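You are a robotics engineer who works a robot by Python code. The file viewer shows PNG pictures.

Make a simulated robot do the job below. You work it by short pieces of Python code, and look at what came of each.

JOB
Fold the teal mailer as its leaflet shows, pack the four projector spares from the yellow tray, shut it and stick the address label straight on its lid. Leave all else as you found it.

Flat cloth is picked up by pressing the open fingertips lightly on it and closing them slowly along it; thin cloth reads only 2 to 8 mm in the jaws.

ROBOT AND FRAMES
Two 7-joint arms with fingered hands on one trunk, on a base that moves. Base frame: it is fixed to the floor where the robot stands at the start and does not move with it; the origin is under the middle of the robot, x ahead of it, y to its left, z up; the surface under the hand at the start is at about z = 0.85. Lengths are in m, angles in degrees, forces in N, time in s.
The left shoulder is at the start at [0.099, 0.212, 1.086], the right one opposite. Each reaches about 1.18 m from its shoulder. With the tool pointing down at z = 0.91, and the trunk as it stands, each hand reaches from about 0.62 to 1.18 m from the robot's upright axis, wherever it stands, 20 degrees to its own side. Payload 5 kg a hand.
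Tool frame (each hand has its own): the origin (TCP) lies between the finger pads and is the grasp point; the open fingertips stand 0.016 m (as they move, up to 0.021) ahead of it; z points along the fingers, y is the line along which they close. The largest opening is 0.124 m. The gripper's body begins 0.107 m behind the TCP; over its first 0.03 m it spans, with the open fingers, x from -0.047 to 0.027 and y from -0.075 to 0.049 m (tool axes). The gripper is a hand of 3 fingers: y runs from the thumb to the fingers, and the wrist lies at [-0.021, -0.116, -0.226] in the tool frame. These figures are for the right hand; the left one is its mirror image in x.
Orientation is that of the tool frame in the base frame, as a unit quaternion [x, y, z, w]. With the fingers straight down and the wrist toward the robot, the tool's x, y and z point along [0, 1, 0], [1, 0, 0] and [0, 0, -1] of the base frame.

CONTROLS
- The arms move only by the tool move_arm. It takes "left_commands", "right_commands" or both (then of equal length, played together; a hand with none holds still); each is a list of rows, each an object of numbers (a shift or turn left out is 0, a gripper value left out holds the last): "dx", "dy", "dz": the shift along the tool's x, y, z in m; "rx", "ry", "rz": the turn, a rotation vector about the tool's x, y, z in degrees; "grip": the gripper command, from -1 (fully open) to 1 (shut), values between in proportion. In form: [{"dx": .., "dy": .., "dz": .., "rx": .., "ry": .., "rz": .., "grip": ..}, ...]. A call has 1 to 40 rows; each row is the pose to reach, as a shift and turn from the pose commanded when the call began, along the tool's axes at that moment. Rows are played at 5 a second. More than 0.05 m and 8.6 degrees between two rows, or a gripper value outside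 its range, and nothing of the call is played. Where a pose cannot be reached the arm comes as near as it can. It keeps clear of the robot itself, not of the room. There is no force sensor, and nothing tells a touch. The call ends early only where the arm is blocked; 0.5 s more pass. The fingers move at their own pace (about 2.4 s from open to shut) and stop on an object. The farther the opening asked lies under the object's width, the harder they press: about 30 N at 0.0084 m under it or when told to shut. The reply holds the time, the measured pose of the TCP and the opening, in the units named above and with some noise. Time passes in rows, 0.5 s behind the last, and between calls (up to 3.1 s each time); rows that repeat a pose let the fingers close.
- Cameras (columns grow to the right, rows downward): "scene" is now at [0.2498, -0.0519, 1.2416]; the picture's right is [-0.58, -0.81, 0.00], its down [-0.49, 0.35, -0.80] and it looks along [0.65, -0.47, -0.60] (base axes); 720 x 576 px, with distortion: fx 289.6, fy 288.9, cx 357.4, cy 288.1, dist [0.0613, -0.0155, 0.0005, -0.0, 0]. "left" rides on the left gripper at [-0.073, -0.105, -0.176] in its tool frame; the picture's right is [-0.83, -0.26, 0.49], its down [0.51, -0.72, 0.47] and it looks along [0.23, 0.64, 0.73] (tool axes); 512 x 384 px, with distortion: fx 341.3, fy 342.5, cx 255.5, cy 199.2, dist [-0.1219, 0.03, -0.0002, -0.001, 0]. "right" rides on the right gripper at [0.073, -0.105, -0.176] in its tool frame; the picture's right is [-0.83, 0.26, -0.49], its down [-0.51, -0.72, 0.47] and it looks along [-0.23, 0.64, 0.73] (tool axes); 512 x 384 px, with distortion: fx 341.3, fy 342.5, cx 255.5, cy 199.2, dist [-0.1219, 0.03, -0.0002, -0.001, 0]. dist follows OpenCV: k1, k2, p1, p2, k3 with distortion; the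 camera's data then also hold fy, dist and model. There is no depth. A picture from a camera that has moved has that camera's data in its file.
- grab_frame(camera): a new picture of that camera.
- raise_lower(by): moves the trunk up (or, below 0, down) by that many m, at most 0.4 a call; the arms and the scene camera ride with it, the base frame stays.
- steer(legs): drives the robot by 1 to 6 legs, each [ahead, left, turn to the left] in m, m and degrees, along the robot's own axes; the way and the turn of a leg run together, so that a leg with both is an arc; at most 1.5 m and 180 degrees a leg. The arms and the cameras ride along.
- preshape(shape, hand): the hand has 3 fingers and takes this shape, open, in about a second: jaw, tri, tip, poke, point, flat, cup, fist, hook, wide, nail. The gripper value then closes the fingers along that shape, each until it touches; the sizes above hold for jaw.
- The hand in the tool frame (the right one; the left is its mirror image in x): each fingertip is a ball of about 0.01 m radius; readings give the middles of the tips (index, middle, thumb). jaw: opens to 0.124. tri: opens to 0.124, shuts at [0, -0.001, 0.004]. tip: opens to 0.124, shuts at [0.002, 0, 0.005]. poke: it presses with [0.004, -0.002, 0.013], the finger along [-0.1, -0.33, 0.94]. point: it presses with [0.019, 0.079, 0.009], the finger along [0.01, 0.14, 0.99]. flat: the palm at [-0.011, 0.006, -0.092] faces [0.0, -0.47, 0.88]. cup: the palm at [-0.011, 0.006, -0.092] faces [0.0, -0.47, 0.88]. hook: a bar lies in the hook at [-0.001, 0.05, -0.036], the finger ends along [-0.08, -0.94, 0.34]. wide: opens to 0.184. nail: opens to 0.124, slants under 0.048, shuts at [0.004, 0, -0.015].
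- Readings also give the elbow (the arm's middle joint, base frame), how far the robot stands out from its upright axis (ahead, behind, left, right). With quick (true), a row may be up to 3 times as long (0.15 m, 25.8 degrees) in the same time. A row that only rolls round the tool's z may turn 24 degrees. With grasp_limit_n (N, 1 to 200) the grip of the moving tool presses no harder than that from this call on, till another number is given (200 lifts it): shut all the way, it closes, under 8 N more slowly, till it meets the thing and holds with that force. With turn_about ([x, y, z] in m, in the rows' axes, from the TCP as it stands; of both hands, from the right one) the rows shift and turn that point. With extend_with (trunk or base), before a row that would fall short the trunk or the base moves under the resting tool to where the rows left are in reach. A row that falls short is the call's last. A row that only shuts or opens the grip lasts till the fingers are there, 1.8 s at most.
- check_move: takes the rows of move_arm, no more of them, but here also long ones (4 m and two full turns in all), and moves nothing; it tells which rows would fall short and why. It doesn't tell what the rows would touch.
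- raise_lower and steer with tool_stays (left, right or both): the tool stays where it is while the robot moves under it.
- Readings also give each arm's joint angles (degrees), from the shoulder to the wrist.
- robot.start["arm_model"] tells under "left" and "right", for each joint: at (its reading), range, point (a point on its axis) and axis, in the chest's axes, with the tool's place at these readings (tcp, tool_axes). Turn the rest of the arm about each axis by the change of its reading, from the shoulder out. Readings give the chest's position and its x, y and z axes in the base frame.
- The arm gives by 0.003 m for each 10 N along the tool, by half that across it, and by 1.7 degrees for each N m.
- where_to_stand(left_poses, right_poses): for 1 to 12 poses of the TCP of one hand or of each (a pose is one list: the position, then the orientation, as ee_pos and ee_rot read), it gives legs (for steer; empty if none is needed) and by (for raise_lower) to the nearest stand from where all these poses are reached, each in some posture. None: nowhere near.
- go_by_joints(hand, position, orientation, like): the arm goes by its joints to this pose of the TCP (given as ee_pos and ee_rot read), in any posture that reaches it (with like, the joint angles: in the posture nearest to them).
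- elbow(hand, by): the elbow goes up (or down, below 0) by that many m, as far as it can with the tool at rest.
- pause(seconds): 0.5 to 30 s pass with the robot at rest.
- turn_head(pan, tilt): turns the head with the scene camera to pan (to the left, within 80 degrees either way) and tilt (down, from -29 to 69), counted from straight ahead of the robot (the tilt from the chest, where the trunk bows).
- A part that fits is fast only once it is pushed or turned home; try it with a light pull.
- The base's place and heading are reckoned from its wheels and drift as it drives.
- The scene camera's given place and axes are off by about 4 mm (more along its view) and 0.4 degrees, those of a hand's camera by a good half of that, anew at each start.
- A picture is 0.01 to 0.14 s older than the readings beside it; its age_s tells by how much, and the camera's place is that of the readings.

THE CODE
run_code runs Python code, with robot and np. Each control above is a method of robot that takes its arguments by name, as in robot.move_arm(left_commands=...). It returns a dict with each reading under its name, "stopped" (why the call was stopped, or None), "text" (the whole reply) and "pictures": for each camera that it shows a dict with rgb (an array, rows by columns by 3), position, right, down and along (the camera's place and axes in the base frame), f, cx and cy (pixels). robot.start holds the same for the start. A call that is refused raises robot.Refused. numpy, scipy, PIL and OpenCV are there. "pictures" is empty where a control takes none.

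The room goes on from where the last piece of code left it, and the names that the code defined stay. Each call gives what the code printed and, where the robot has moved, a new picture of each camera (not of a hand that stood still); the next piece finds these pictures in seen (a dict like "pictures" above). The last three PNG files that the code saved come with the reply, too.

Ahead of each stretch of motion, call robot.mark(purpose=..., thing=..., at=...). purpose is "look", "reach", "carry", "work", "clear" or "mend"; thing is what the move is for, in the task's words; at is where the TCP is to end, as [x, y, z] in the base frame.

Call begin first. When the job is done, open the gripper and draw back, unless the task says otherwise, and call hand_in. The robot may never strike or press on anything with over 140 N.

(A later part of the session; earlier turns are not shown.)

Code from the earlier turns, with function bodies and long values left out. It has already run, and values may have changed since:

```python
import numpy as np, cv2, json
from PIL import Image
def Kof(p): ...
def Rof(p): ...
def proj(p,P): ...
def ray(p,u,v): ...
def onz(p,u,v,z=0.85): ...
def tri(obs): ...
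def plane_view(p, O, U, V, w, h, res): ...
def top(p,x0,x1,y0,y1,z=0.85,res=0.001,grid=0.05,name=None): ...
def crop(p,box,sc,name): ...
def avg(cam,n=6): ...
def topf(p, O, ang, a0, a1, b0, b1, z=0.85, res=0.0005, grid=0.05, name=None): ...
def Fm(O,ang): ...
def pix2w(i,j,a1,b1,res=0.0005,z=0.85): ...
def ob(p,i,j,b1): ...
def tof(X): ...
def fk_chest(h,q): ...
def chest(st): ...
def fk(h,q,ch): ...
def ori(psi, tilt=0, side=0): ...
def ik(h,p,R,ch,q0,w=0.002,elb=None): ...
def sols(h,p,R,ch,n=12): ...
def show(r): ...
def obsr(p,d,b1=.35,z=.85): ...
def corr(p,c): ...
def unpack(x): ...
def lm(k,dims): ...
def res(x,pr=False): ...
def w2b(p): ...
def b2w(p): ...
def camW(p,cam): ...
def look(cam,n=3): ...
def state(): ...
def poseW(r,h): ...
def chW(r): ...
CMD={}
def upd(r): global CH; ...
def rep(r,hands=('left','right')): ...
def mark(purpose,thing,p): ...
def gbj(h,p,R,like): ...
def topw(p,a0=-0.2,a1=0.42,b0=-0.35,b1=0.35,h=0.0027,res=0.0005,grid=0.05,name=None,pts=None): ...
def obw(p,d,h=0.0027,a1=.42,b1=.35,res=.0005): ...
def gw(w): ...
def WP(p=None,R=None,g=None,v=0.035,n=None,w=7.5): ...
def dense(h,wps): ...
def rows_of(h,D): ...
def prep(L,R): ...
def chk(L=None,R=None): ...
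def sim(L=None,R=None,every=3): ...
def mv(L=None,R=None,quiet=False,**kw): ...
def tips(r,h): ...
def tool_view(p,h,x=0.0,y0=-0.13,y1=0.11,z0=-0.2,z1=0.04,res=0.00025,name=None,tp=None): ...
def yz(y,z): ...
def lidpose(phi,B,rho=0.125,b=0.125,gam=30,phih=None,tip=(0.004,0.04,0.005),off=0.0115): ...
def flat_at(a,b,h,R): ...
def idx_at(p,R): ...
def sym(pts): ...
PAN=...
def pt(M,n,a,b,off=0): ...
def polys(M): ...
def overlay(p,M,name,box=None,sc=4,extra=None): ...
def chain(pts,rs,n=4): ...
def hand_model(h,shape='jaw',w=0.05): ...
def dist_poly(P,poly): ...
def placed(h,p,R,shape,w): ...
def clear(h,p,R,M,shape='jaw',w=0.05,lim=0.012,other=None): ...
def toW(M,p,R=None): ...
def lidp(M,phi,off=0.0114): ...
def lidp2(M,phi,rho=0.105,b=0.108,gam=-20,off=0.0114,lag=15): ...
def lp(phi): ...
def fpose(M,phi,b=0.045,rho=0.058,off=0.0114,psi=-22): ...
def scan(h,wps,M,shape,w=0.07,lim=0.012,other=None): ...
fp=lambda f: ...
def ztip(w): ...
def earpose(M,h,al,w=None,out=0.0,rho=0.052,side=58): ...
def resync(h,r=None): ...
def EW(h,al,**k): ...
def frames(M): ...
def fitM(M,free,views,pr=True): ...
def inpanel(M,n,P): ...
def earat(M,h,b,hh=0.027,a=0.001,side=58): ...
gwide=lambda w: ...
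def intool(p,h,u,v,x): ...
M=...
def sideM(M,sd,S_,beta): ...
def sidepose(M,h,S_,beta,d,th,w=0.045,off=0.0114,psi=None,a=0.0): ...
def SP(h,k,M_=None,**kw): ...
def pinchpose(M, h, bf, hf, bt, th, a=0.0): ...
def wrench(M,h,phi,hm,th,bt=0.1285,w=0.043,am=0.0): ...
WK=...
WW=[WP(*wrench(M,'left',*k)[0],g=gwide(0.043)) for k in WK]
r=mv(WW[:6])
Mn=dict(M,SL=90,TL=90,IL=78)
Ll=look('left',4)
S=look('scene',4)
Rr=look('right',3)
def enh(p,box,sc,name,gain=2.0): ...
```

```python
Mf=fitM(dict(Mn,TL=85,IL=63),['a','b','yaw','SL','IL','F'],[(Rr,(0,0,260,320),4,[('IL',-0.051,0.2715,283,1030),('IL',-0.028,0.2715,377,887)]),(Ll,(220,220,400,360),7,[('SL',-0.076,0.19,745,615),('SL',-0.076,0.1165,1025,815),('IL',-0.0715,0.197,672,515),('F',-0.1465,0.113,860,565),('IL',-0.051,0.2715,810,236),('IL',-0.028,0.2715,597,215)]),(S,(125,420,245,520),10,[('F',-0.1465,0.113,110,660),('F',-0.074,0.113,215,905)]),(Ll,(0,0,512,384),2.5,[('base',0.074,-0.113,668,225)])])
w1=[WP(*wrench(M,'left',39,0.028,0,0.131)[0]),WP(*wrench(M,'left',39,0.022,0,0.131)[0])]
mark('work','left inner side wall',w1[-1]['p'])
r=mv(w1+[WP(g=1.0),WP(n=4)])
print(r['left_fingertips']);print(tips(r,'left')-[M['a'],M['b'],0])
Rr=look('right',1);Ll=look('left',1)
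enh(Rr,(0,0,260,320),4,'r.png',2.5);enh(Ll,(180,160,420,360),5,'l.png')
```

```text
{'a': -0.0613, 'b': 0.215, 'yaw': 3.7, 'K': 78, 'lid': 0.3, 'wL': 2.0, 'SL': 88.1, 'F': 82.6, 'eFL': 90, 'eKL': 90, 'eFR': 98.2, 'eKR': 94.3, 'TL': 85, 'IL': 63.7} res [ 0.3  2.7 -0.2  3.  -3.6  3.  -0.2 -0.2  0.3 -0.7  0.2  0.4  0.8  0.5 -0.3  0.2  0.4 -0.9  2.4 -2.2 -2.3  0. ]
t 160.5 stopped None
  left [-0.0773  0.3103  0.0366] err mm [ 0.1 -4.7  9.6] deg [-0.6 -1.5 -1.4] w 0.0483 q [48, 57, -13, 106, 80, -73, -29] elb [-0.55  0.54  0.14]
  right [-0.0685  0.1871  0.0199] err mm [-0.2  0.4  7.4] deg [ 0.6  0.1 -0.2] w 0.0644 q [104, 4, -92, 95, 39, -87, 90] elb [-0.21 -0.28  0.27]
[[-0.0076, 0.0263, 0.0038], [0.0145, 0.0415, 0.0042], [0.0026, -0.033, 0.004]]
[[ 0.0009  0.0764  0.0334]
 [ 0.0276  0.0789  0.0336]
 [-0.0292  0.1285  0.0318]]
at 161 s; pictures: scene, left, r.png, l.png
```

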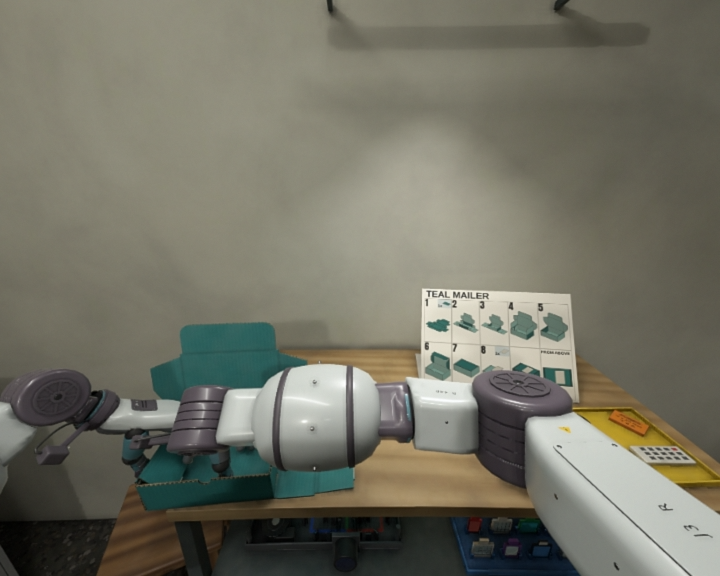

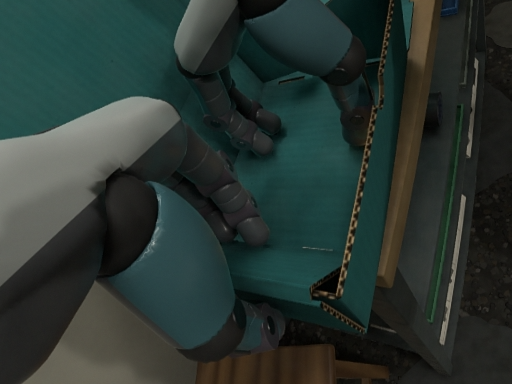

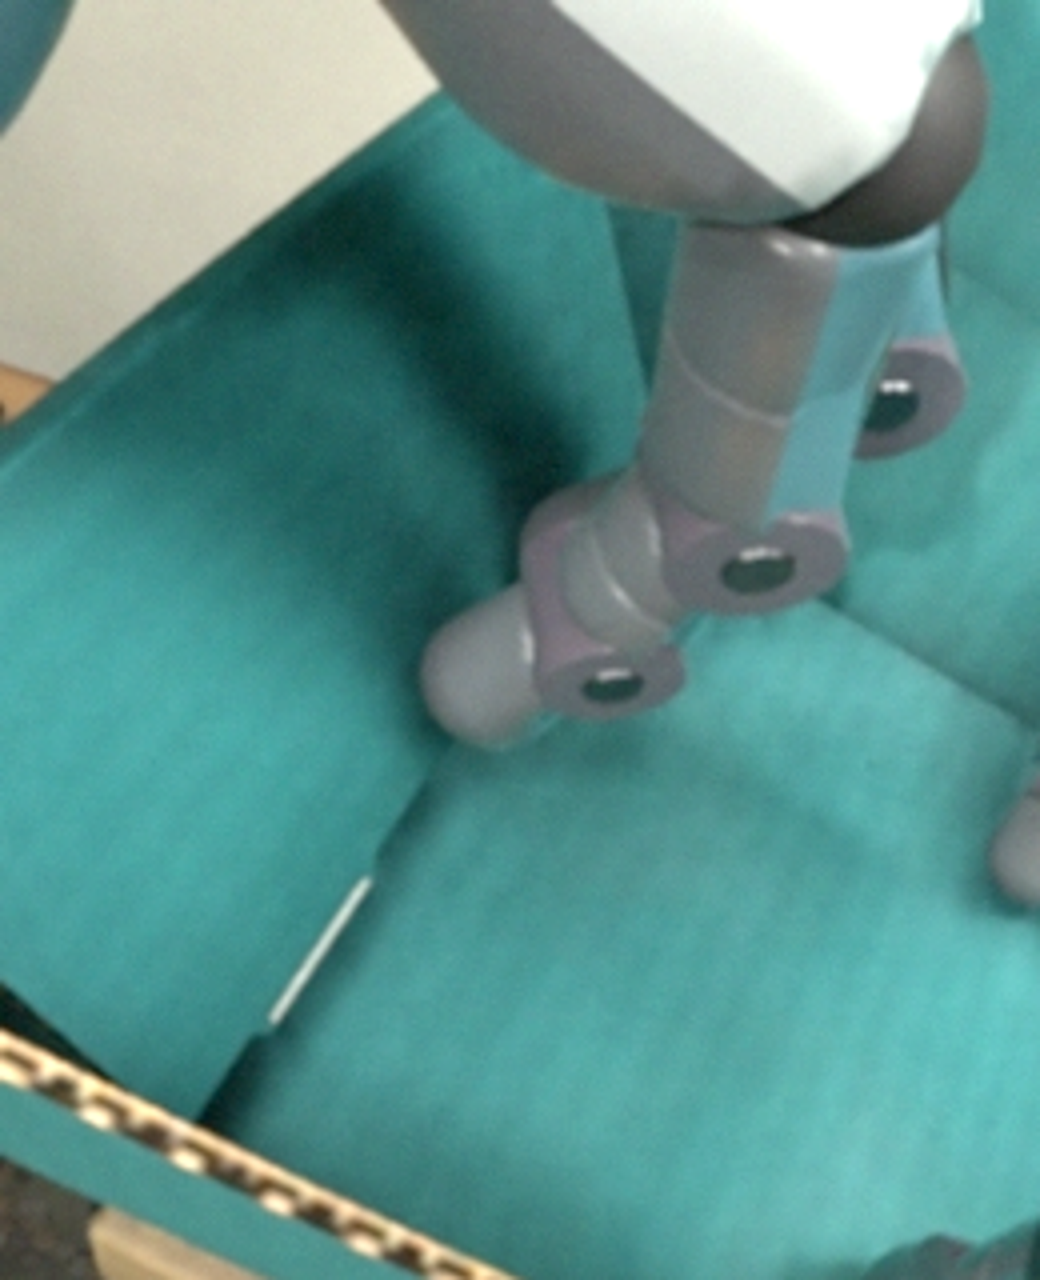

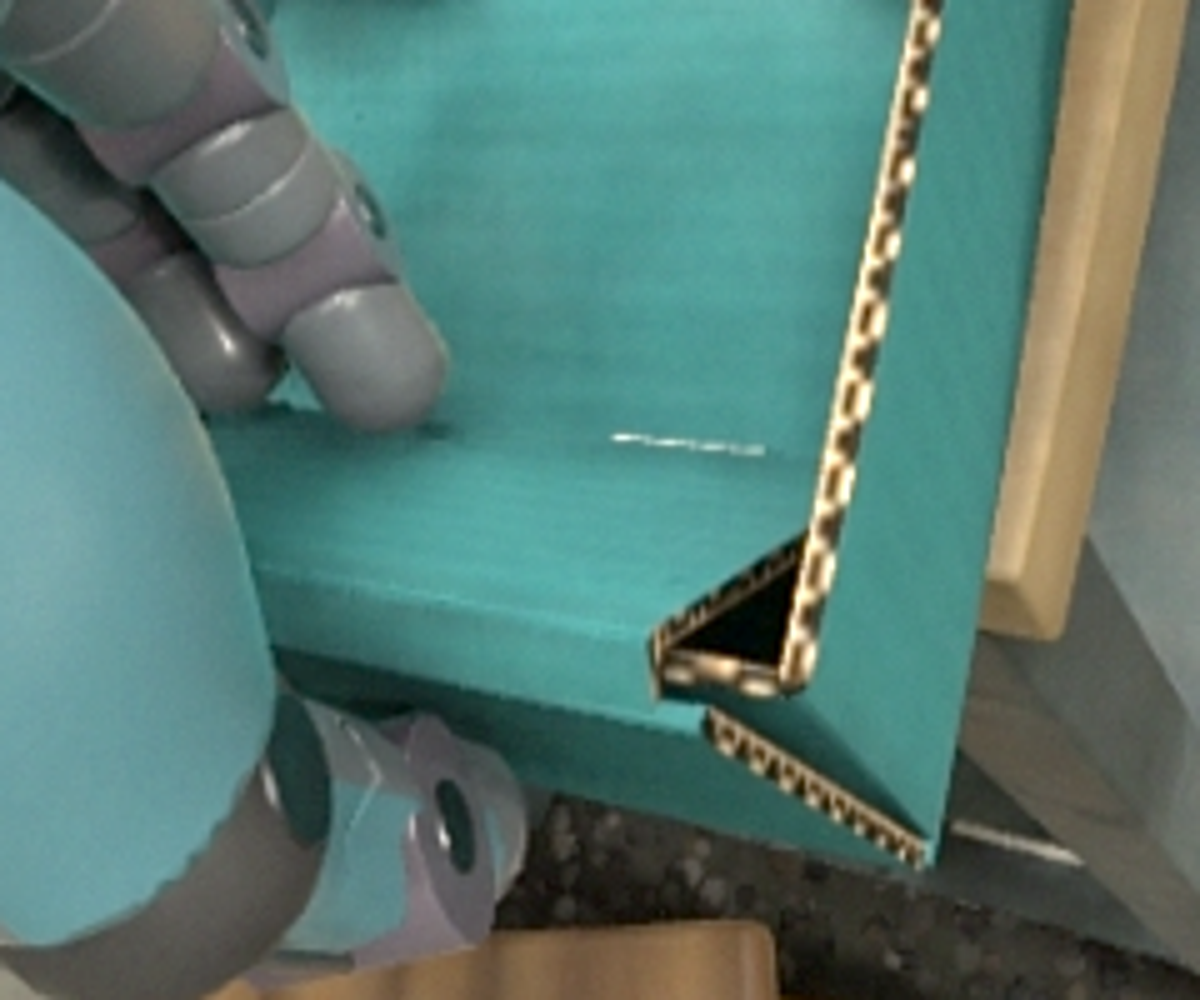

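```python
def px(box,sc,u,v): return (u/sc+box[0]-.5,v/sc+box[1]-.5)
bR=(0,0,260,320);bL=(180,160,420,360)
for a_,b_ in [((275,1020),(765,450)),((367,880),(612,437))]:
    print(tri([(Rr,*px(bR,4,*a_)),(Ll,*px(bL,5,*b_))]))
S=look('scene',4);Rr=look('right',4);Ll=look('left',4)
enh(Rr,(0,0,512,384),2.7,'r.png',2.2);enh(Ll,(0,0,512,384),2.7,'l.png',1.8);enh(S,(110,300,390,530),5,'s.png',1.5)
```

```text
(array([-0.1161,  0.2846,  0.015 ]), [[0.2, -0.5], [0.4, -0.0]])
(array([-0.0936,  0.2861,  0.0146]), [[-0.1, 0.3], [-0.3, -0.1]])
at 161 s; pictures: r.png, l.png, s.png
```

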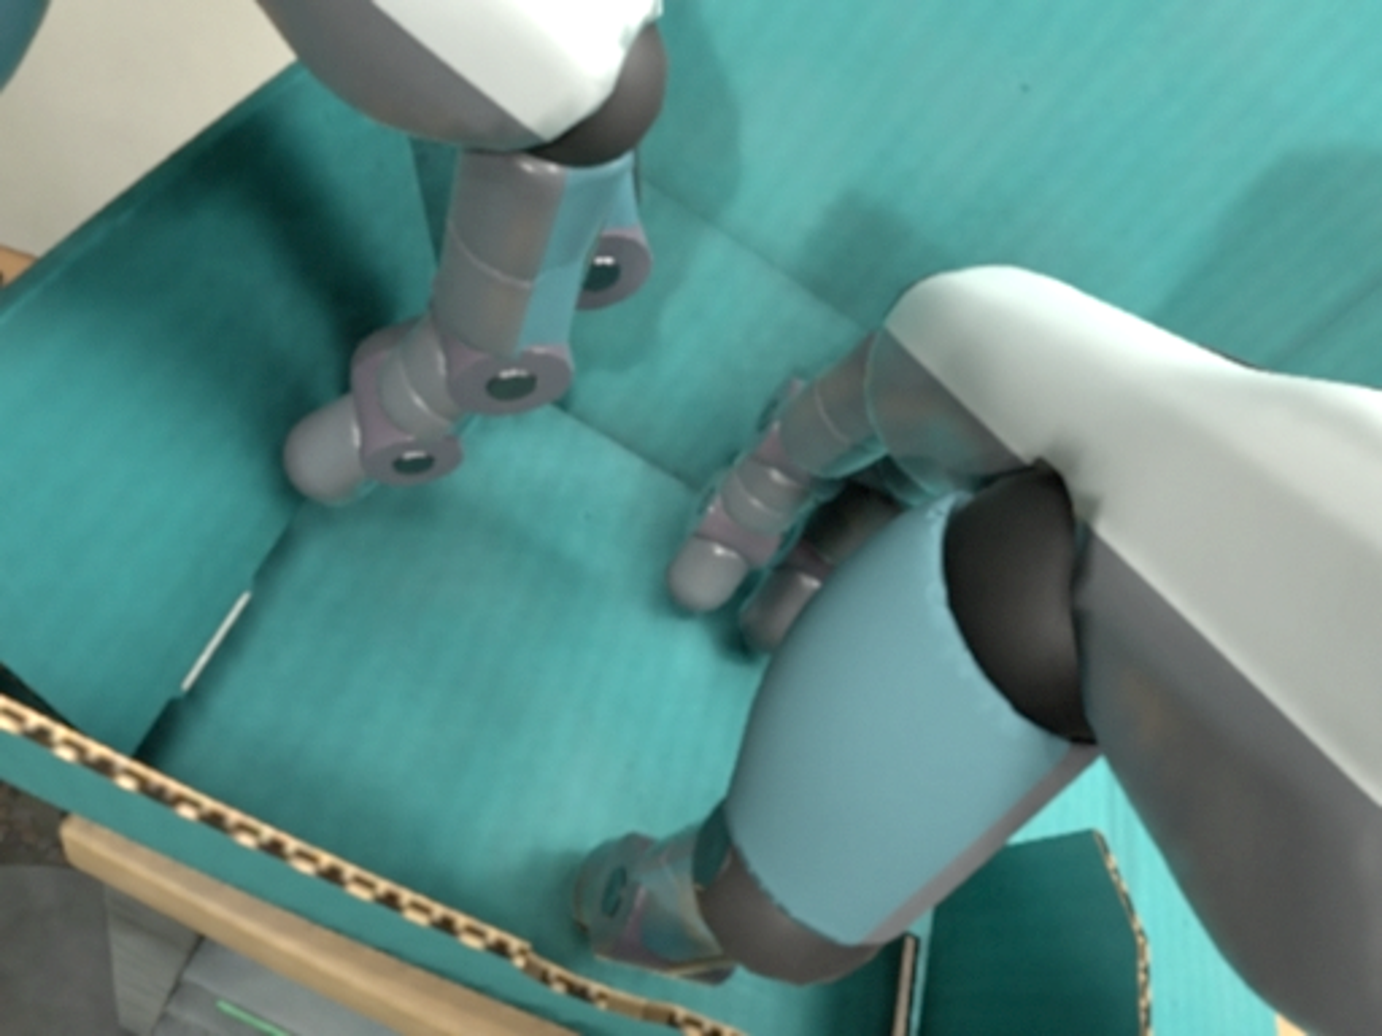

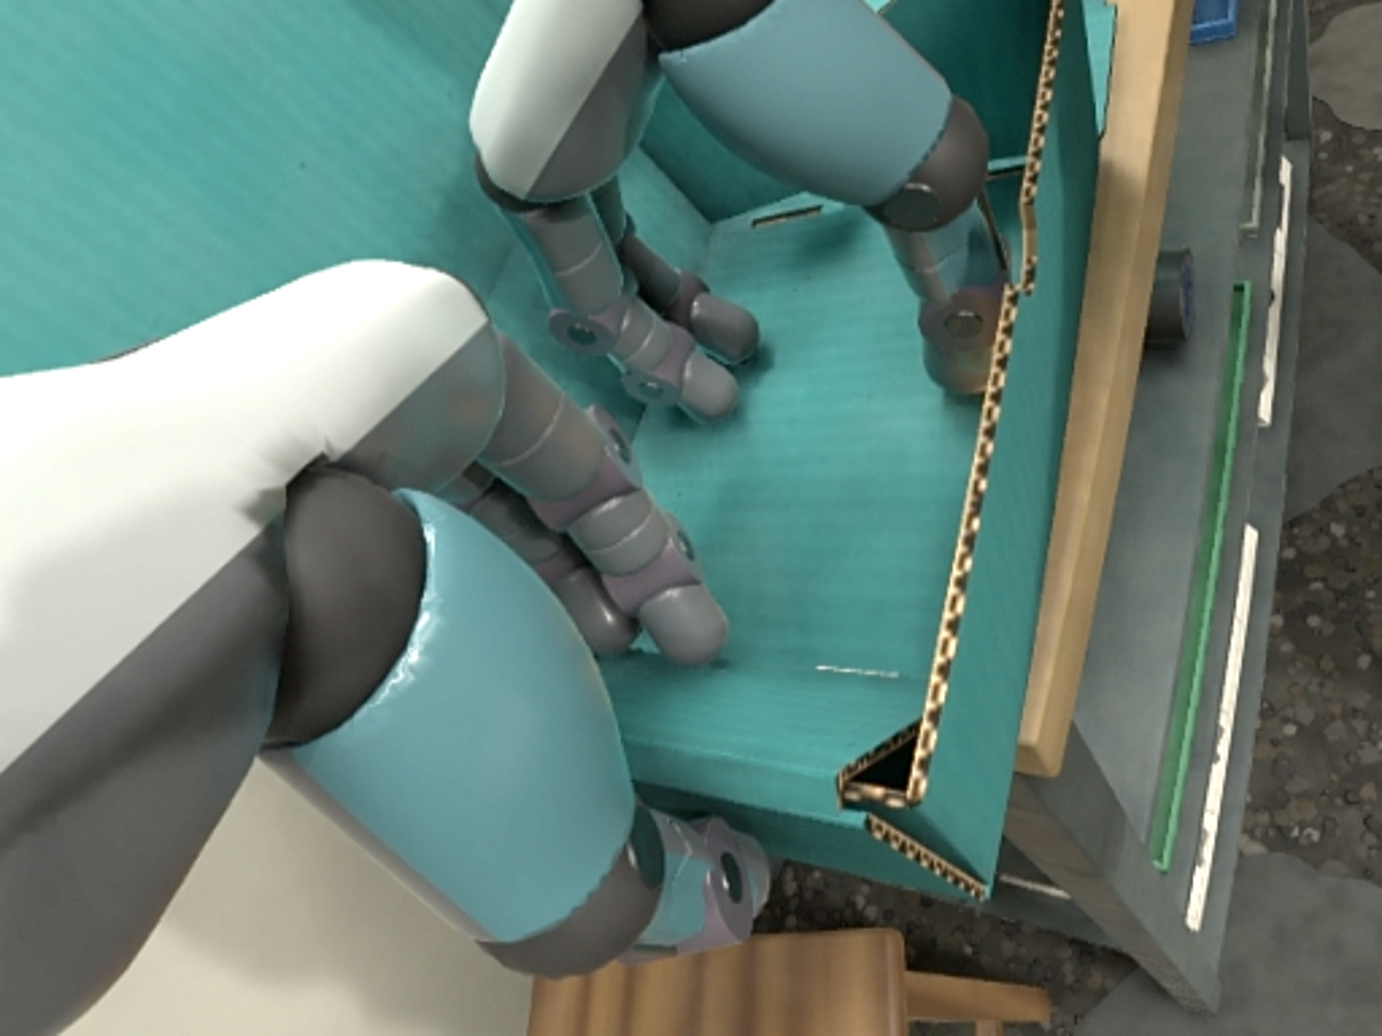

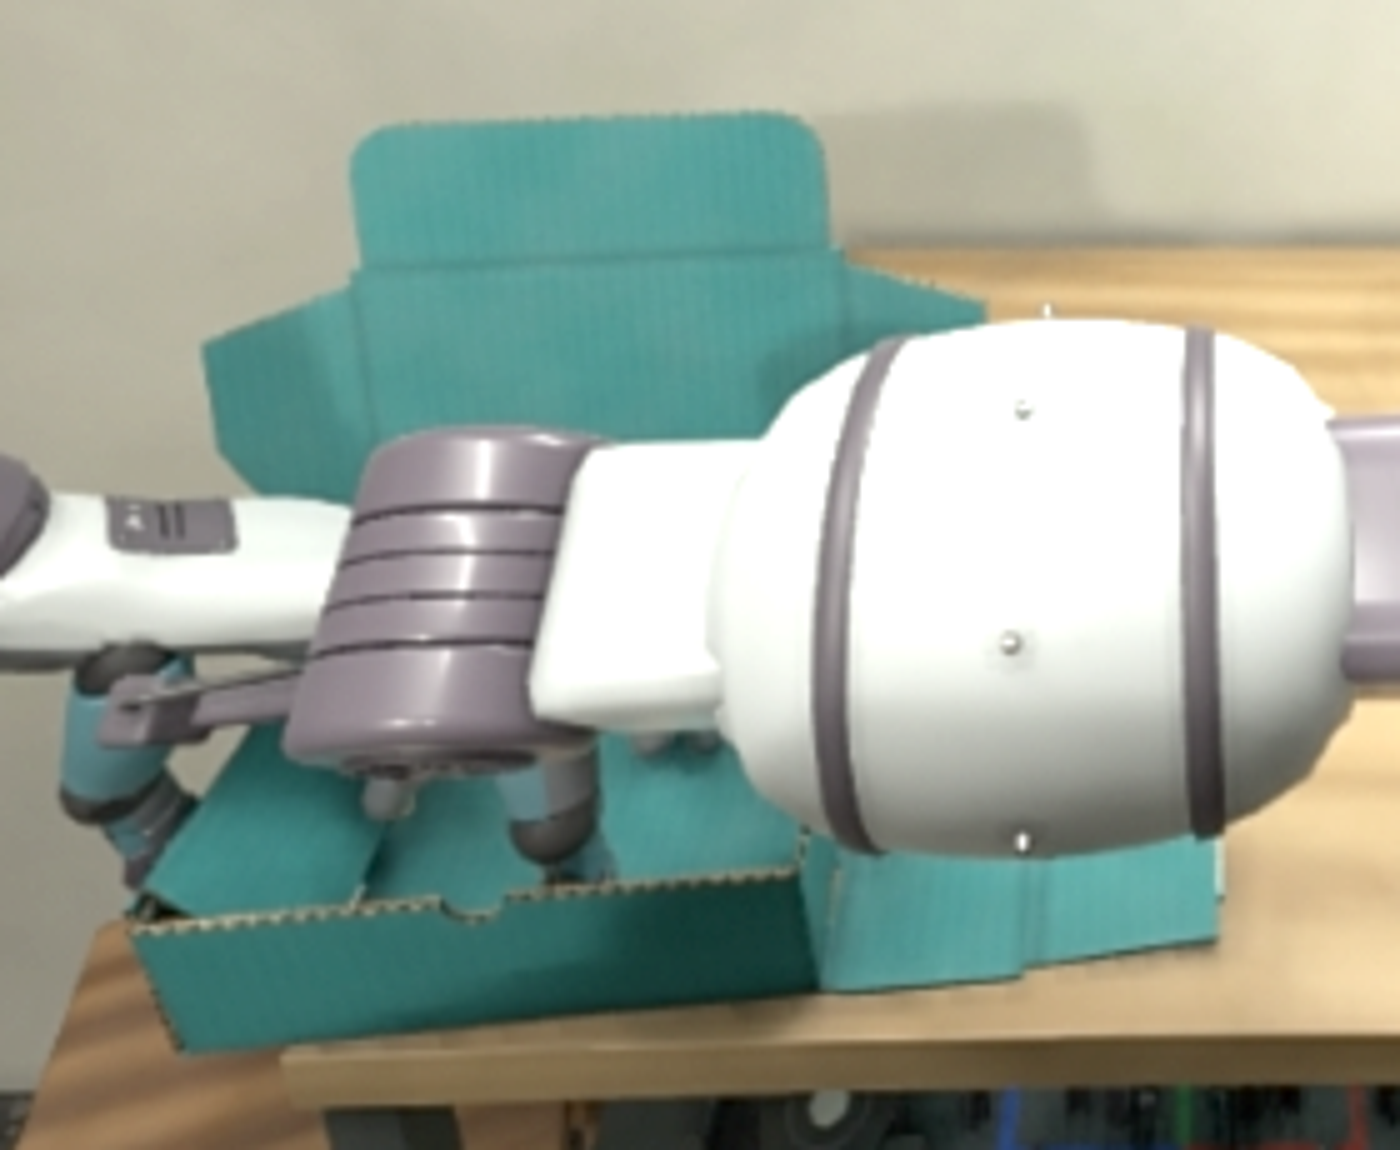

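```python
FULL=(0,0,512,384);bS=(110,300,390,530)
print(PAN['eKL'],PAN['base'])
print('IL top front',tri([(Ll,*px(FULL,2.7,840,779)),(S,*px(bS,5,139,888))]))
print('F top left',tri([(Ll,*px(FULL,2.7,910,797)),(S,*px(bS,5,132,932))]))
views=[(Rr,FULL,2.7,[('IL',-0.051,0.2715,186,688),('IL',-0.028,0.2715,247,594),('F',-0.1465,0.0145,528,950),('F',-0.1465,-0.0145,680,1017)]),
 (Ll,FULL,2.7,[('SL',-0.076,0.19,871,822),('SL',-0.076,0.1165,987,892),('IL',-0.0715,0.197,840,779),('F',-0.1465,0.113,910,797),('IL',-0.051,0.2715,897,675),('IL',-0.028,0.2715,818,667),('base',0.074,-0.113,712,222),('base',0.0395,-0.1096,787,217),('F',-0.1465,0.0145,1012,290),('F',-0.1465,-0.0145,1028,200)]),
 (S,bS,5,[('F',-0.1465,0.113,132,932),('F',-0.074,0.113,186,1050),('F',-0.1465,-0.113,800,873),('F',-0.074,-0.113,820,987),('lid',0.292,0.1056,352,270),('lid',0.292,-0.1056,845,247),('wL',0.2639,0.169,202,345),('wR',0.2639,-0.169,985,303),('IL',-0.0715,0.197,139,888),('IR',-0.0686,-0.2675,1218,940),('F',-0.1465,0.0145,440,900),('F',-0.1465,-0.0145,507,894)])]
Mf=fitM(dict(Mf,TL=70,IL=80),['a','b','yaw','SL','TL','IL','F','K','lid'],views)
overlay(Rr,Mf,'r.png',box=FULL,sc=2.7);overlay(Ll,Mf,'l.png',box=FULL,sc=2.7)
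```

```text
('K', (0, 0.113), (0, 1), [(0.078, 0.113), (0.078, 0.179), (0.082, 0.183), (0.1294, 0.183), (0.1435, 0.158), (0.146, 0.113)]) (None, None, None, [(-0.074, 0.1165), (0.074, 0.1165), (0.074, -0.1165), (-0.074, -0.1165)])
IL top front (array([-0.1423,  0.3242,  0.0802]), [[2.2, 1.3], [0.4, -0.7]])
F top left (array([-0.1503,  0.3228,  0.0704]), [[3.0, 2.0], [0.7, -0.9]])
{'a': -0.0624, 'b': 0.2146, 'yaw': 3.4, 'K': 93.6, 'lid': -17.6, 'wL': 2.0, 'SL': 88.4, 'F': 83.8, 'eFL': 90, 'eKL': 90, 'eFR': 98.2, 'eKR': 94.3, 'TL': 49.5, 'IL': 99.4} res [-1.8  0.7 -0.4 -0.  -9.9 -3.1  3.4  0.8 -1.2  0.5  2.3  2.2 -1.  -0.7  1.8 -0.1  2.4 -0.6 -0.9 -0.8  1.   1.2 -0.  -0.6 -0.1  1.9  0.5 -3.5  0.2
 -2.   1.5 -1.5  0.  -1.8  0.3 -0.5  0.3  0.2  0.   0.3 -0.5 -0.4  0.5 -0.2  1.7 -1.5  0.7 -0.2 -1.6 -0.9  2.1 -1.2]
r.png box (0, 0, 512, 384) sc 2.7
l.png box (0, 0, 512, 384) sc 2.7
at 161 s; pictures: r.png, l.png
```

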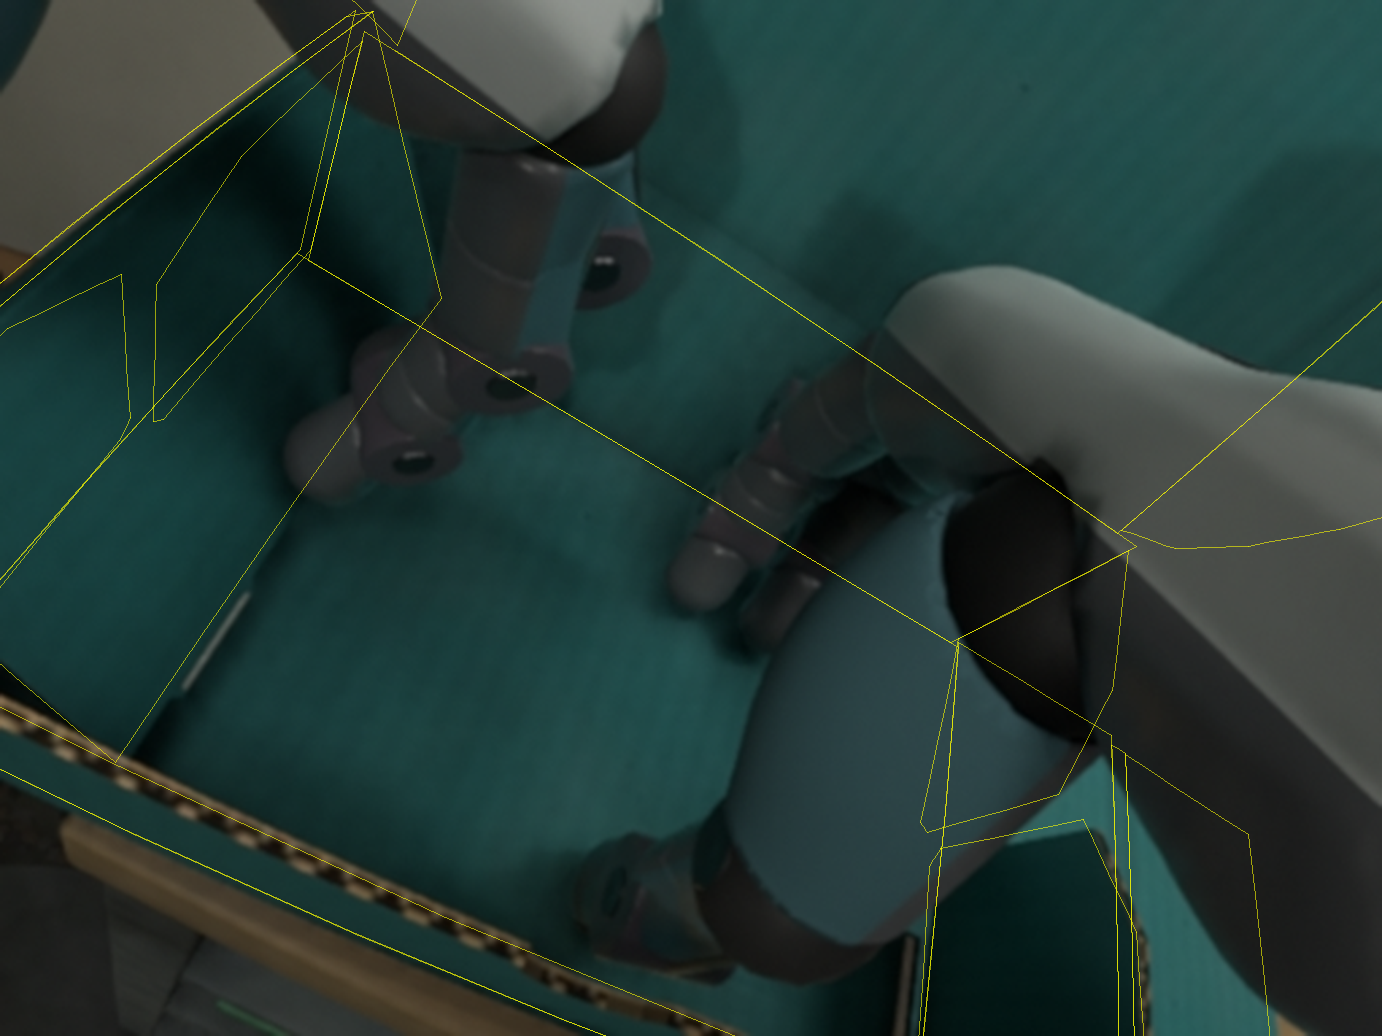

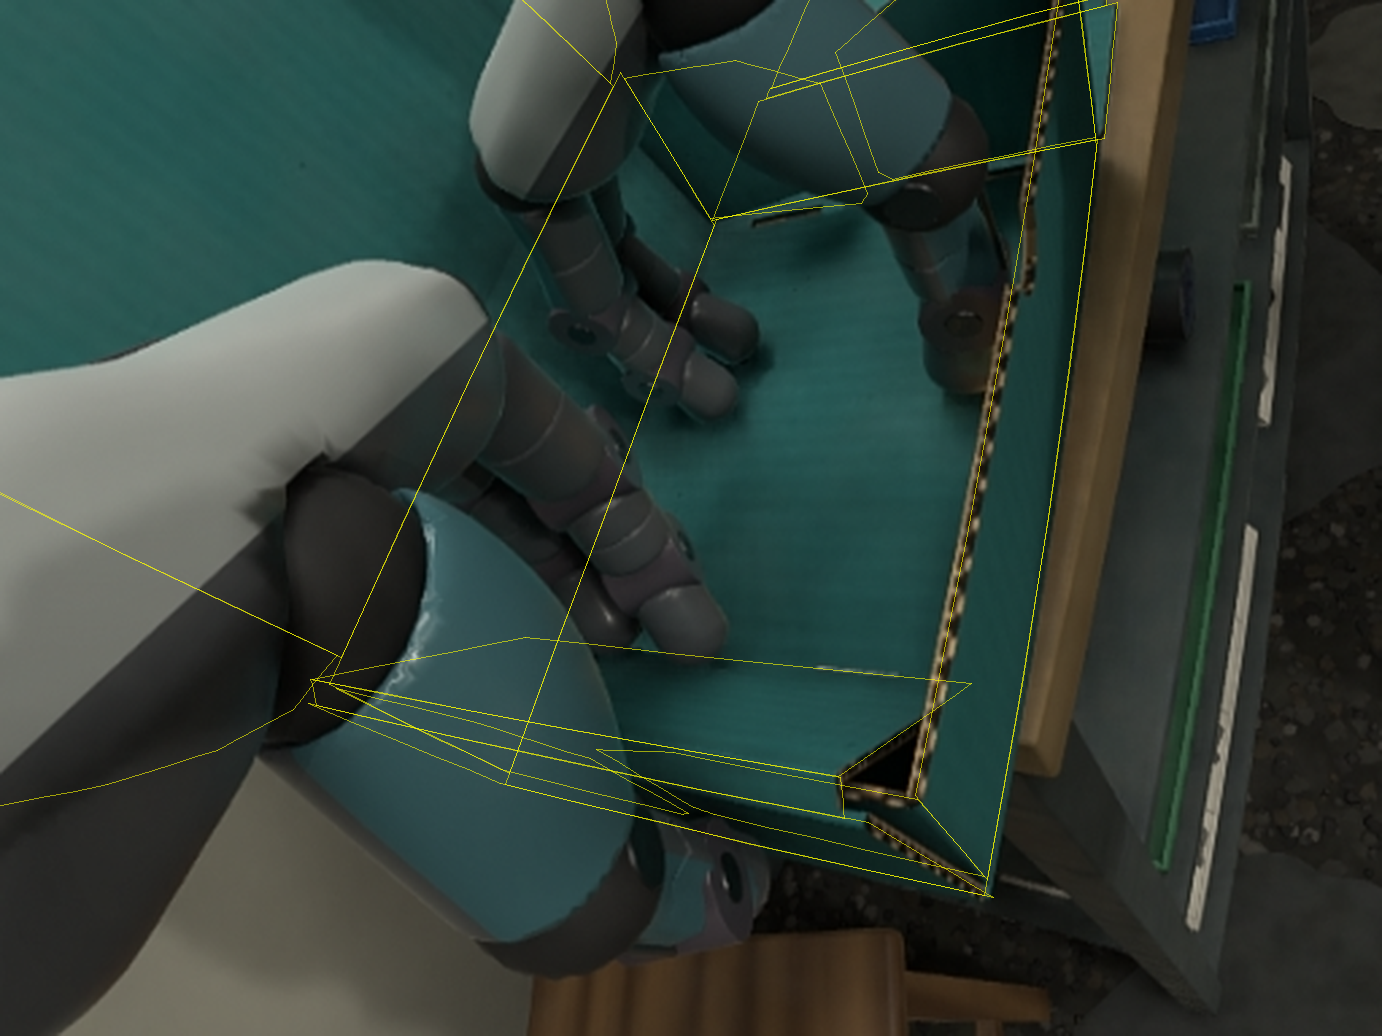

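```python
def linedist(p,uv,A,B):
    q=proj(p,np.linspace(A,B,400));return np.linalg.norm(q-uv,axis=1).min()
for K in range(78,95,2):
    m=dict(Mf,K=K)
    A,B=pt(m,'K',0.1485,0.113,0.0014),pt(m,'K',0.1485,-0.113,0.0014)
    C,D=pt(m,'K',0.074,-0.1116,0.0014),pt(m,'K',0.1485,-0.1116,0.0014)
    print(K,[round(linedist(Rr,np.array(px(FULL,2.7,*u)),A,B),1) for u in[(655,187),(760,258),(860,328)]],round(linedist(Ll,np.array(px(FULL,2.7,642,152)),C,D),1), 'ear top h',pt(m,'eKL',0.1435,0.158,0).round(4))
print(pt(Mf,'eFL',-0.1425,0.158,0),pt(Mf,'eFL',-0.1294,0.183,0),pt(Mf,'eFL',-0.1445,0.113,0))
```

```text
78 [np.float64(5.4), np.float64(5.5), np.float64(5.9)] 0.2 ear top h [-0.0247  0.33    0.0787]
80 [np.float64(3.9), np.float64(4.1), np.float64(4.5)] 0.9 ear top h [-0.0274  0.3299  0.0777]
82 [np.float64(2.2), np.float64(2.5), np.float64(2.9)] 2.0 ear top h [-0.0301  0.3297  0.0765]
84 [np.float64(0.5), np.float64(0.6), np.float64(1.3)] 3.1 ear top h [-0.0327  0.3296  0.0752]
86 [np.float64(1.7), np.float64(1.3), np.float64(0.8)] 4.3 ear top h [-0.0352  0.3294  0.0739]
88 [np.float64(3.8), np.float64(3.4), np.float64(2.8)] 5.5 ear top h [-0.0377  0.3293  0.0724]
90 [np.float64(6.2), np.float64(5.7), np.float64(5.0)] 6.7 ear top h [-0.0402  0.3291  0.0709]
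92 [np.float64(8.7), np.float64(8.2), np.float64(7.3)] 7.9 ear top h [-0.0425  0.329   0.0693]
94 [np.float64(11.4), np.float64(10.8), np.float64(9.8)] 9.2 ear top h [-0.0449  0.3288  0.0676]
[-0.1057  0.3252  0.0744] [-0.0795  0.3268  0.064 ] [-0.1506  0.3226  0.0715]
at 161 s; pictures: none, as the robot has not moved
```

```python
M.update(a=-0.0635,b=0.2125,yaw=3.3,K=82,lid=-3,F=83.8)
Mn=dict(M,SL=90,TL=45,IL=85)
def visepose(M,side,b,h,a=0.0,sg=-1): return toW(M,[a,b,h],ori(0,0,-sg*side))
for side in(55,60,65):
  for h in(0.045,0.052):
    p,R=visepose(M,side,-0.085,h)
    print(side,h,clear('right',p,R,Mn,'wide',0.155,0.01))
pV,RV=visepose(M,62,-0.087,0.048)
def viseway(M):
    Q=lambda p,s:toW(M,p,ori(0,0,s))
    return [WP(*Q([-0.004,-0.026,0.05],2),v=0.025),WP(*Q([-0.008,-0.045,0.098],12)),WP(*Q([-0.012,-0.10,0.112],28)),WP(*Q([-0.014,-0.155,0.104],44),g=gwide(0.10)),WP(*Q([-0.008,-0.185,0.082],58),g=-1),WP(*Q([0,-0.175,0.068],62),g=-1,n=2),WP(*Q([0,-0.13,0.056],62),g=-1,v=0.025),WP(pV,RV,-1,v=0.02)]
VW=viseway(M)
for i,(p,R,g) in enumerate(dense('right',VW)):
    print(i,p.round(3),round(g,2),clear('right',p,R,Mn,'wide',min((1-g)*0.092,0.17),0.008))
chk(None,VW)
```

```text
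55 0.045 [('index', 'K', -11), ('index', 'lid', -8), ('index', 'eKR', -9), ('index', 'wR', -8), ('middle', 'K', -2), ('middle', 'eKR', 0), ('thumb', 'F', -11), ('thumb', 'eFR', -11)]
55 0.052 [('index', 'K', -11), ('index', 'lid', -12), ('index', 'eKR', -3), ('index', 'wR', -9), ('middle', 'K', -3), ('middle', 'eKR', -1), ('middle', 'wR', 6), ('thumb', 'F', -12), ('thumb', 'eFR', -9)]
60 0.045 [('index', 'K', -11), ('index', 'lid', -5), ('index', 'eKR', -11), ('index', 'wR', -6), ('middle', 'K', -2), ('middle', 'eKR', 0), ('thumb', 'F', -11), ('thumb', 'eFR', -10)]
60 0.052 [('index', 'K', -12), ('index', 'lid', -11), ('index', 'eKR', -6), ('index', 'wR', -10), ('middle', 'K', -3), ('middle', 'eKR', -1), ('thumb', 'F', -12), ('thumb', 'eFR', -10)]
65 0.045 [('index', 'K', -11), ('index', 'lid', -3), ('index', 'eKR', -11), ('index', 'wR', -3), ('middle', 'K', -2), ('middle', 'eKR', 0), ('thumb', 'F', -11), ('thumb', 'eFR', -10)]
65 0.052 [('index', 'K', -12), ('index', 'lid', -9), ('index', 'eKR', -9), ('index', 'wR', -9), ('middle', 'K', -3), ('middle', 'eKR', -1), ('thumb', 'F', -12), ('thumb', 'eFR', -11)]
0 [-0.067  0.187  0.031] 0.26 [('thumb', 'F', 7)]
1 [-0.066  0.186  0.05 ] 0.26 []
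2 [-0.067  0.177  0.074] 0.26 []
3 [-0.069  0.167  0.098] 0.26 []
4 [-0.069  0.149  0.103] 0.26 []
5 [-0.069  0.13   0.107] 0.26 []
6 [-0.07   0.112  0.112] 0.26 []
7 [-0.069  0.094  0.109] 0.14 []
8 [-0.069  0.075  0.107] 0.03 []
9 [-0.069  0.057  0.104] -0.09 []
10 [-0.065  0.042  0.093] -0.54 []
11 [-0.061  0.027  0.082] -1.0 []
12 [-0.057  0.033  0.075] -1.0 []
13 [-0.053  0.038  0.068] -1.0 []
14 [-0.055  0.06   0.062] -1.0 []
15 [-0.056  0.083  0.056] -1.0 [('index', 'K', 4), ('index', 'eKR', 4), ('index', 'wR', 8)]
16 [-0.057  0.097  0.053] -1.0 [('index', 'K', 1), ('index', 'lid', 7), ('index', 'eKR', 1), ('index', 'wR', 2), ('middle', 'K', 5), ('middle', 'eKR', 5), ('thumb', 'F', 3), ('thumb', 'eFR', 3)]
17 [-0.058  0.111  0.051] -1.0 [('index', 'K', -3), ('index', 'lid', 2), ('index', 'eKR', -3), ('index', 'wR', -4), ('middle', 'K', 5), ('middle', 'eKR', 6), ('thumb', 'F', 0), ('thumb', 'eFR', 0)]
18 [-0.058  0.126  0.048] -1.0 [('index', 'K', -8), ('index', 'lid', -4), ('index', 'eKR', -8), ('index', 'wR', -9), ('middle', 'K', 5), ('middle', 'eKR', 6), ('thumb', 'F', -6), ('thumb', 'eFR', -6)]
19 rows: every row is in reach
right fingertips at the last pose, as now bent (base frame): [[0.761, -0.051, 0.904], [0.757, -0.063, 0.882], [0.679, -0.032, 0.898]]
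at 161 s; pictures: scene
```

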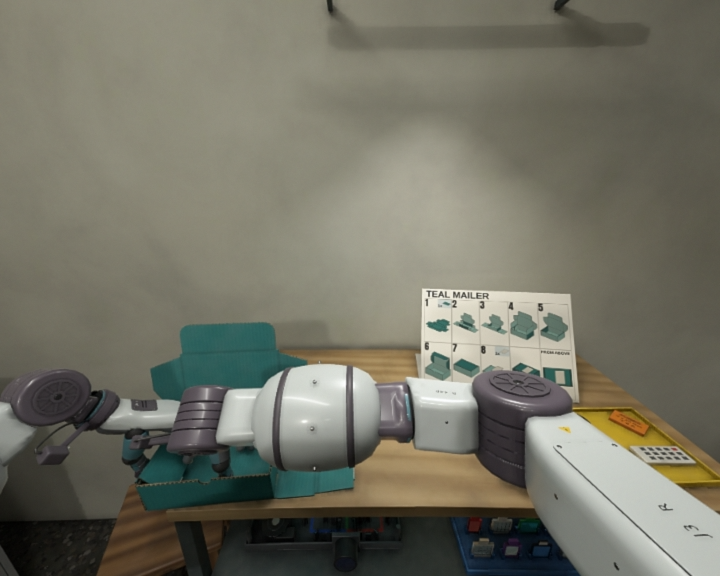

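```python
_hm=hand_model
def hand_model(h,shape='jaw',w=0.05):
    if shape=='flat' or w<=0.124: return _hm(h,shape,w)
    S=_hm(h,shape,0.124);y=w/2+0.01;z=-0.094+np.sqrt(0.1034**2-(y-0.038)**2)
    fr=[.012,.011,.0105,.01];A={}
    A['index']=chain([(.012,.038,-.094),(.009,y,z)],[.012,.01],10)
    A['middle']=chain([(-.014,.04,-.097),(-.015,.04+(y-.04)*.7+.008,-.05+(z-.004)*.55),(-.016,y+.002,z-.018),(-.016,y,z)],fr)
    A['thumb']=chain([(.008,-.038,-.108),(.004,-.066-(y-.072)*.5,-.058+(z-.004)*.4),(0,-y,z-.022),(0,-y,z)],[.018,.014,.012,.01])
    for k,v in A.items():
        v=np.array(v,float)
        if h=='left': v[:,0]*=-1
        S[k]=v
    return S
def viseway(M):
    Q=lambda p,s:toW(M,p,ori(0,0,s))
    return [WP(*Q([-0.004,-0.026,0.05],2),v=0.025),WP(*Q([-0.008,-0.045,0.098],12)),WP(*Q([-0.012,-0.10,0.112],30)),WP(*Q([-0.014,-0.150,0.102],48),g=gwide(0.09)),WP(*Q([-0.008,-0.172,0.078],64),g=-1),WP(*Q([0,-0.165,0.062],70),g=-1,n=3),WP(*Q([0,-0.135,0.054],70),g=-1,n=3)]
VW=viseway(M)
pR_,RR_,wR_=pinchpose(M,'left',0.0605,0.053,0.1305,14)
print(pR_,wR_)
pc,Rc=CMD['left']
LW=[WP(pc+[0,-0.002,0.012],None,gwide(wR_),n=1),WP(pR_,RR_,gwide(wR_))]
dl=dense('left',LW)
for i,(p,R,g) in enumerate(dense('right',[WP(n=4)]+VW)):
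    o=placed('left',*dl[min(i,len(dl)-1)][:2],'wide',0.05)
    c=clear('right',p,R,Mn,'wide',min((1-g)*0.092,0.184),0.008,o)
    if c: print(i,p.round(3),round(g,2),c)
print(clear('right',*visepose(M,70,-0.106,0.05),Mn,'wide',0.165,0.008))
chk(LW,[WP(n=4)]+VW)
```

```text
[-0.0726  0.3088  0.0491] 0.052142954054492874
0 [-0.068  0.187  0.012] 0.26 [('index', 'base', -5), ('index', 'table', -3), ('middle', 'base', -5), ('middle', 'table', -3), ('thumb', 'base', -4), ('thumb', 'F', 4), ('thumb', 'table', -2)]
1 [-0.068  0.187  0.012] 0.26 [('index', 'base', -5), ('index', 'table', -3), ('middle', 'base', -5), ('middle', 'table', -3), ('thumb', 'base', -4), ('thumb', 'F', 4), ('thumb', 'table', -2)]
2 [-0.068  0.187  0.012] 0.26 [('index', 'base', -5), ('index', 'table', -3), ('middle', 'base', -5), ('middle', 'table', -3), ('thumb', 'base', -4), ('thumb', 'F', 4), ('thumb', 'table', -2)]
3 [-0.068  0.187  0.012] 0.26 [('index', 'base', -5), ('index', 'table', -3), ('middle', 'base', -5), ('middle', 'table', -3), ('thumb', 'base', -4), ('thumb', 'F', 4), ('thumb', 'table', -2)]
4 [-0.067  0.187  0.031] 0.26 [('thumb', 'F', 7)]
[('index', 'K', -6), ('index', 'lid', 5), ('index', 'eKR', -6), ('index', 'wR', 3), ('middle', 'K', 3), ('middle', 'eKR', 3), ('thumb', 'F', 1), ('thumb', 'eFR', 1)]
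23 rows: every row is in reach
left fingertips at the last pose, as now bent (base frame): [[0.748, 0.107, 0.902], [0.765, 0.086, 0.905], [0.774, 0.159, 0.888]]
right fingertips at the last pose, as now bent (base frame): [[0.747, -0.098, 0.911], [0.745, -0.107, 0.888], [0.666, -0.078, 0.904]]
at 161 s; pictures: scene
```

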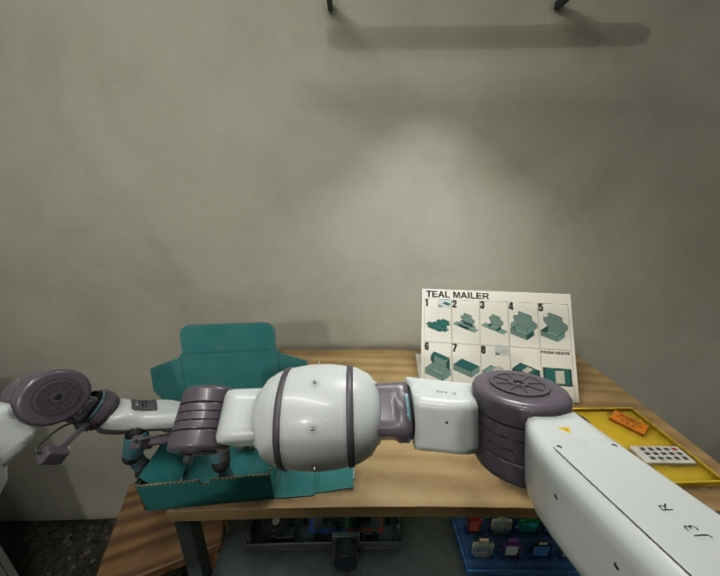

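```python
mark('mend','left inner side wall',pR_)
r=mv(LW)
print(r['left_fingertips']);print(tips(r,'left')-[M['a'],M['b'],0])
Rr=look('right',1)
overlay(Rr,Mn,'r.png',box=FULL,sc=2.5)
```

```text
t 163.1 stopped None
  left [-0.0728  0.3079  0.0489] err mm [-0.3 -0.9 -0.2] deg [ 0.   0.2 -0. ] w 0.0524 q [58, 50, -14, 88, 103, -92, -69] elb [-0.49  0.51  0.13]
  right [-0.0668  0.189   0.0187] err mm [1.5 2.2 6.2] deg [ 0.5  0.2 -0.2] w 0.0648 q [104, 5, -92, 95, 39, -87, 90] elb [-0.21 -0.28  0.27]
[[-0.0081, 0.0356, 0.005], [0.0163, 0.0358, 0.0042], [-0.0005, -0.0366, 0.0035]]
[[-0.0154  0.0593  0.0526]
 [ 0.009   0.0607  0.0534]
 [-0.0119  0.13    0.0367]]
r.png box (0, 0, 512, 384) sc 2.5
at 163 s; pictures: scene, left, r.png
```

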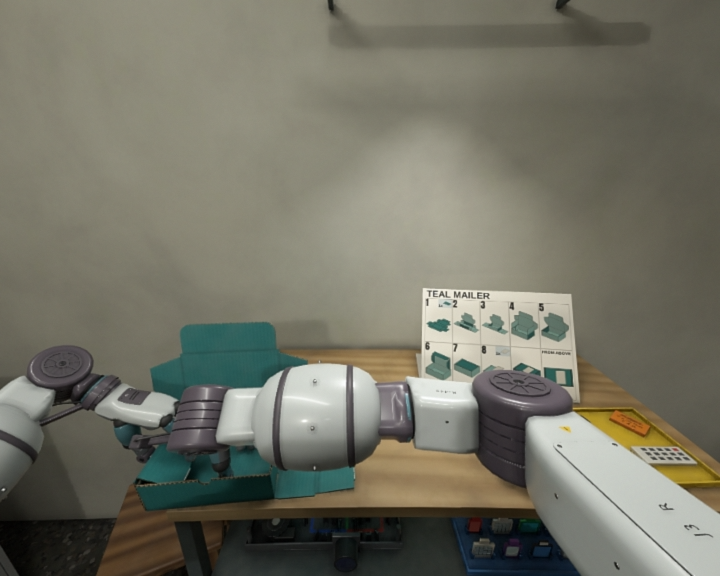

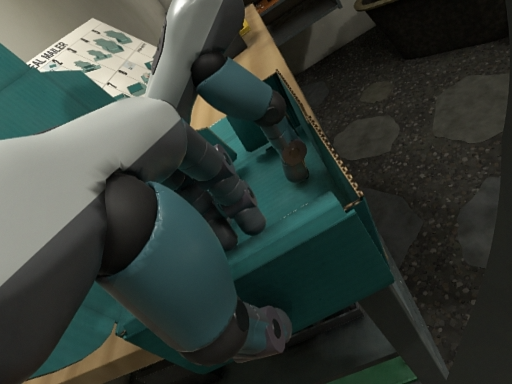

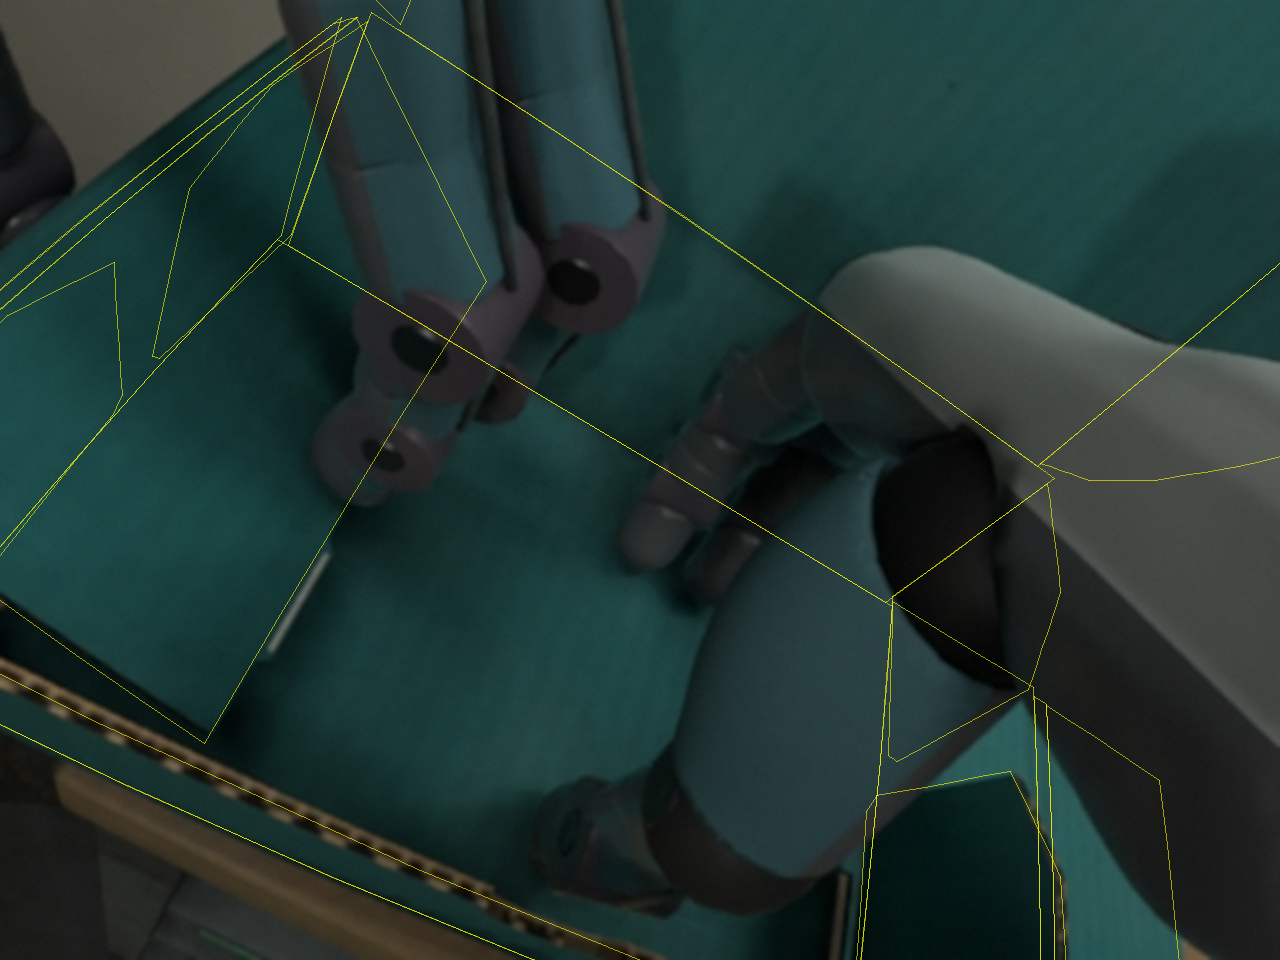

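```python
mark('reach','front and back wall of the mailer',VW[-1]['p'])
r=mv(None,VW)
print(r['right_fingertips']);print(tips(r,'right')-[M['a'],M['b'],0])
Rr=look('right',2);S=look('scene',3);Ll=look('left',2)
overlay(Rr,Mn,'r.png',box=FULL,sc=2.7);overlay(S,Mn,'s.png',box=bS,sc=5);overlay(Ll,Mn,'l.png',box=FULL,sc=2.7)
```

```text
t 168.2 stopped None
  left [-0.0717  0.3081  0.0488] err mm [ 0.8 -0.7 -0.3] deg [ 0.   0.2 -0. ] w 0.0528 q [58, 50, -14, 88, 103, -92, -69] elb [-0.49  0.51  0.13]
  right [-0.056   0.0763  0.0537] err mm [-0.3 -1.4 -0.3] deg [ 0.  -0.2  0. ] w 0.1836 q [72, 36, -66, 108, 32, -22, 100] elb [-0.39 -0.53  0.1 ]
[[0.0086, 0.1008, -0.019], [-0.0155, 0.1015, -0.0181], [-0.0005, -0.1033, -0.0198]]
[[ 0.1089 -0.1452  0.0686]
 [ 0.1101 -0.1525  0.0456]
 [-0.0946 -0.1609  0.0597]]
r.png box (0, 0, 512, 384) sc 2.7
s.png box (110, 300, 390, 530) sc 5
l.png box (0, 0, 512, 384) sc 2.7
at 168 s; pictures: scene, right, r.png, s.png, l.png
```

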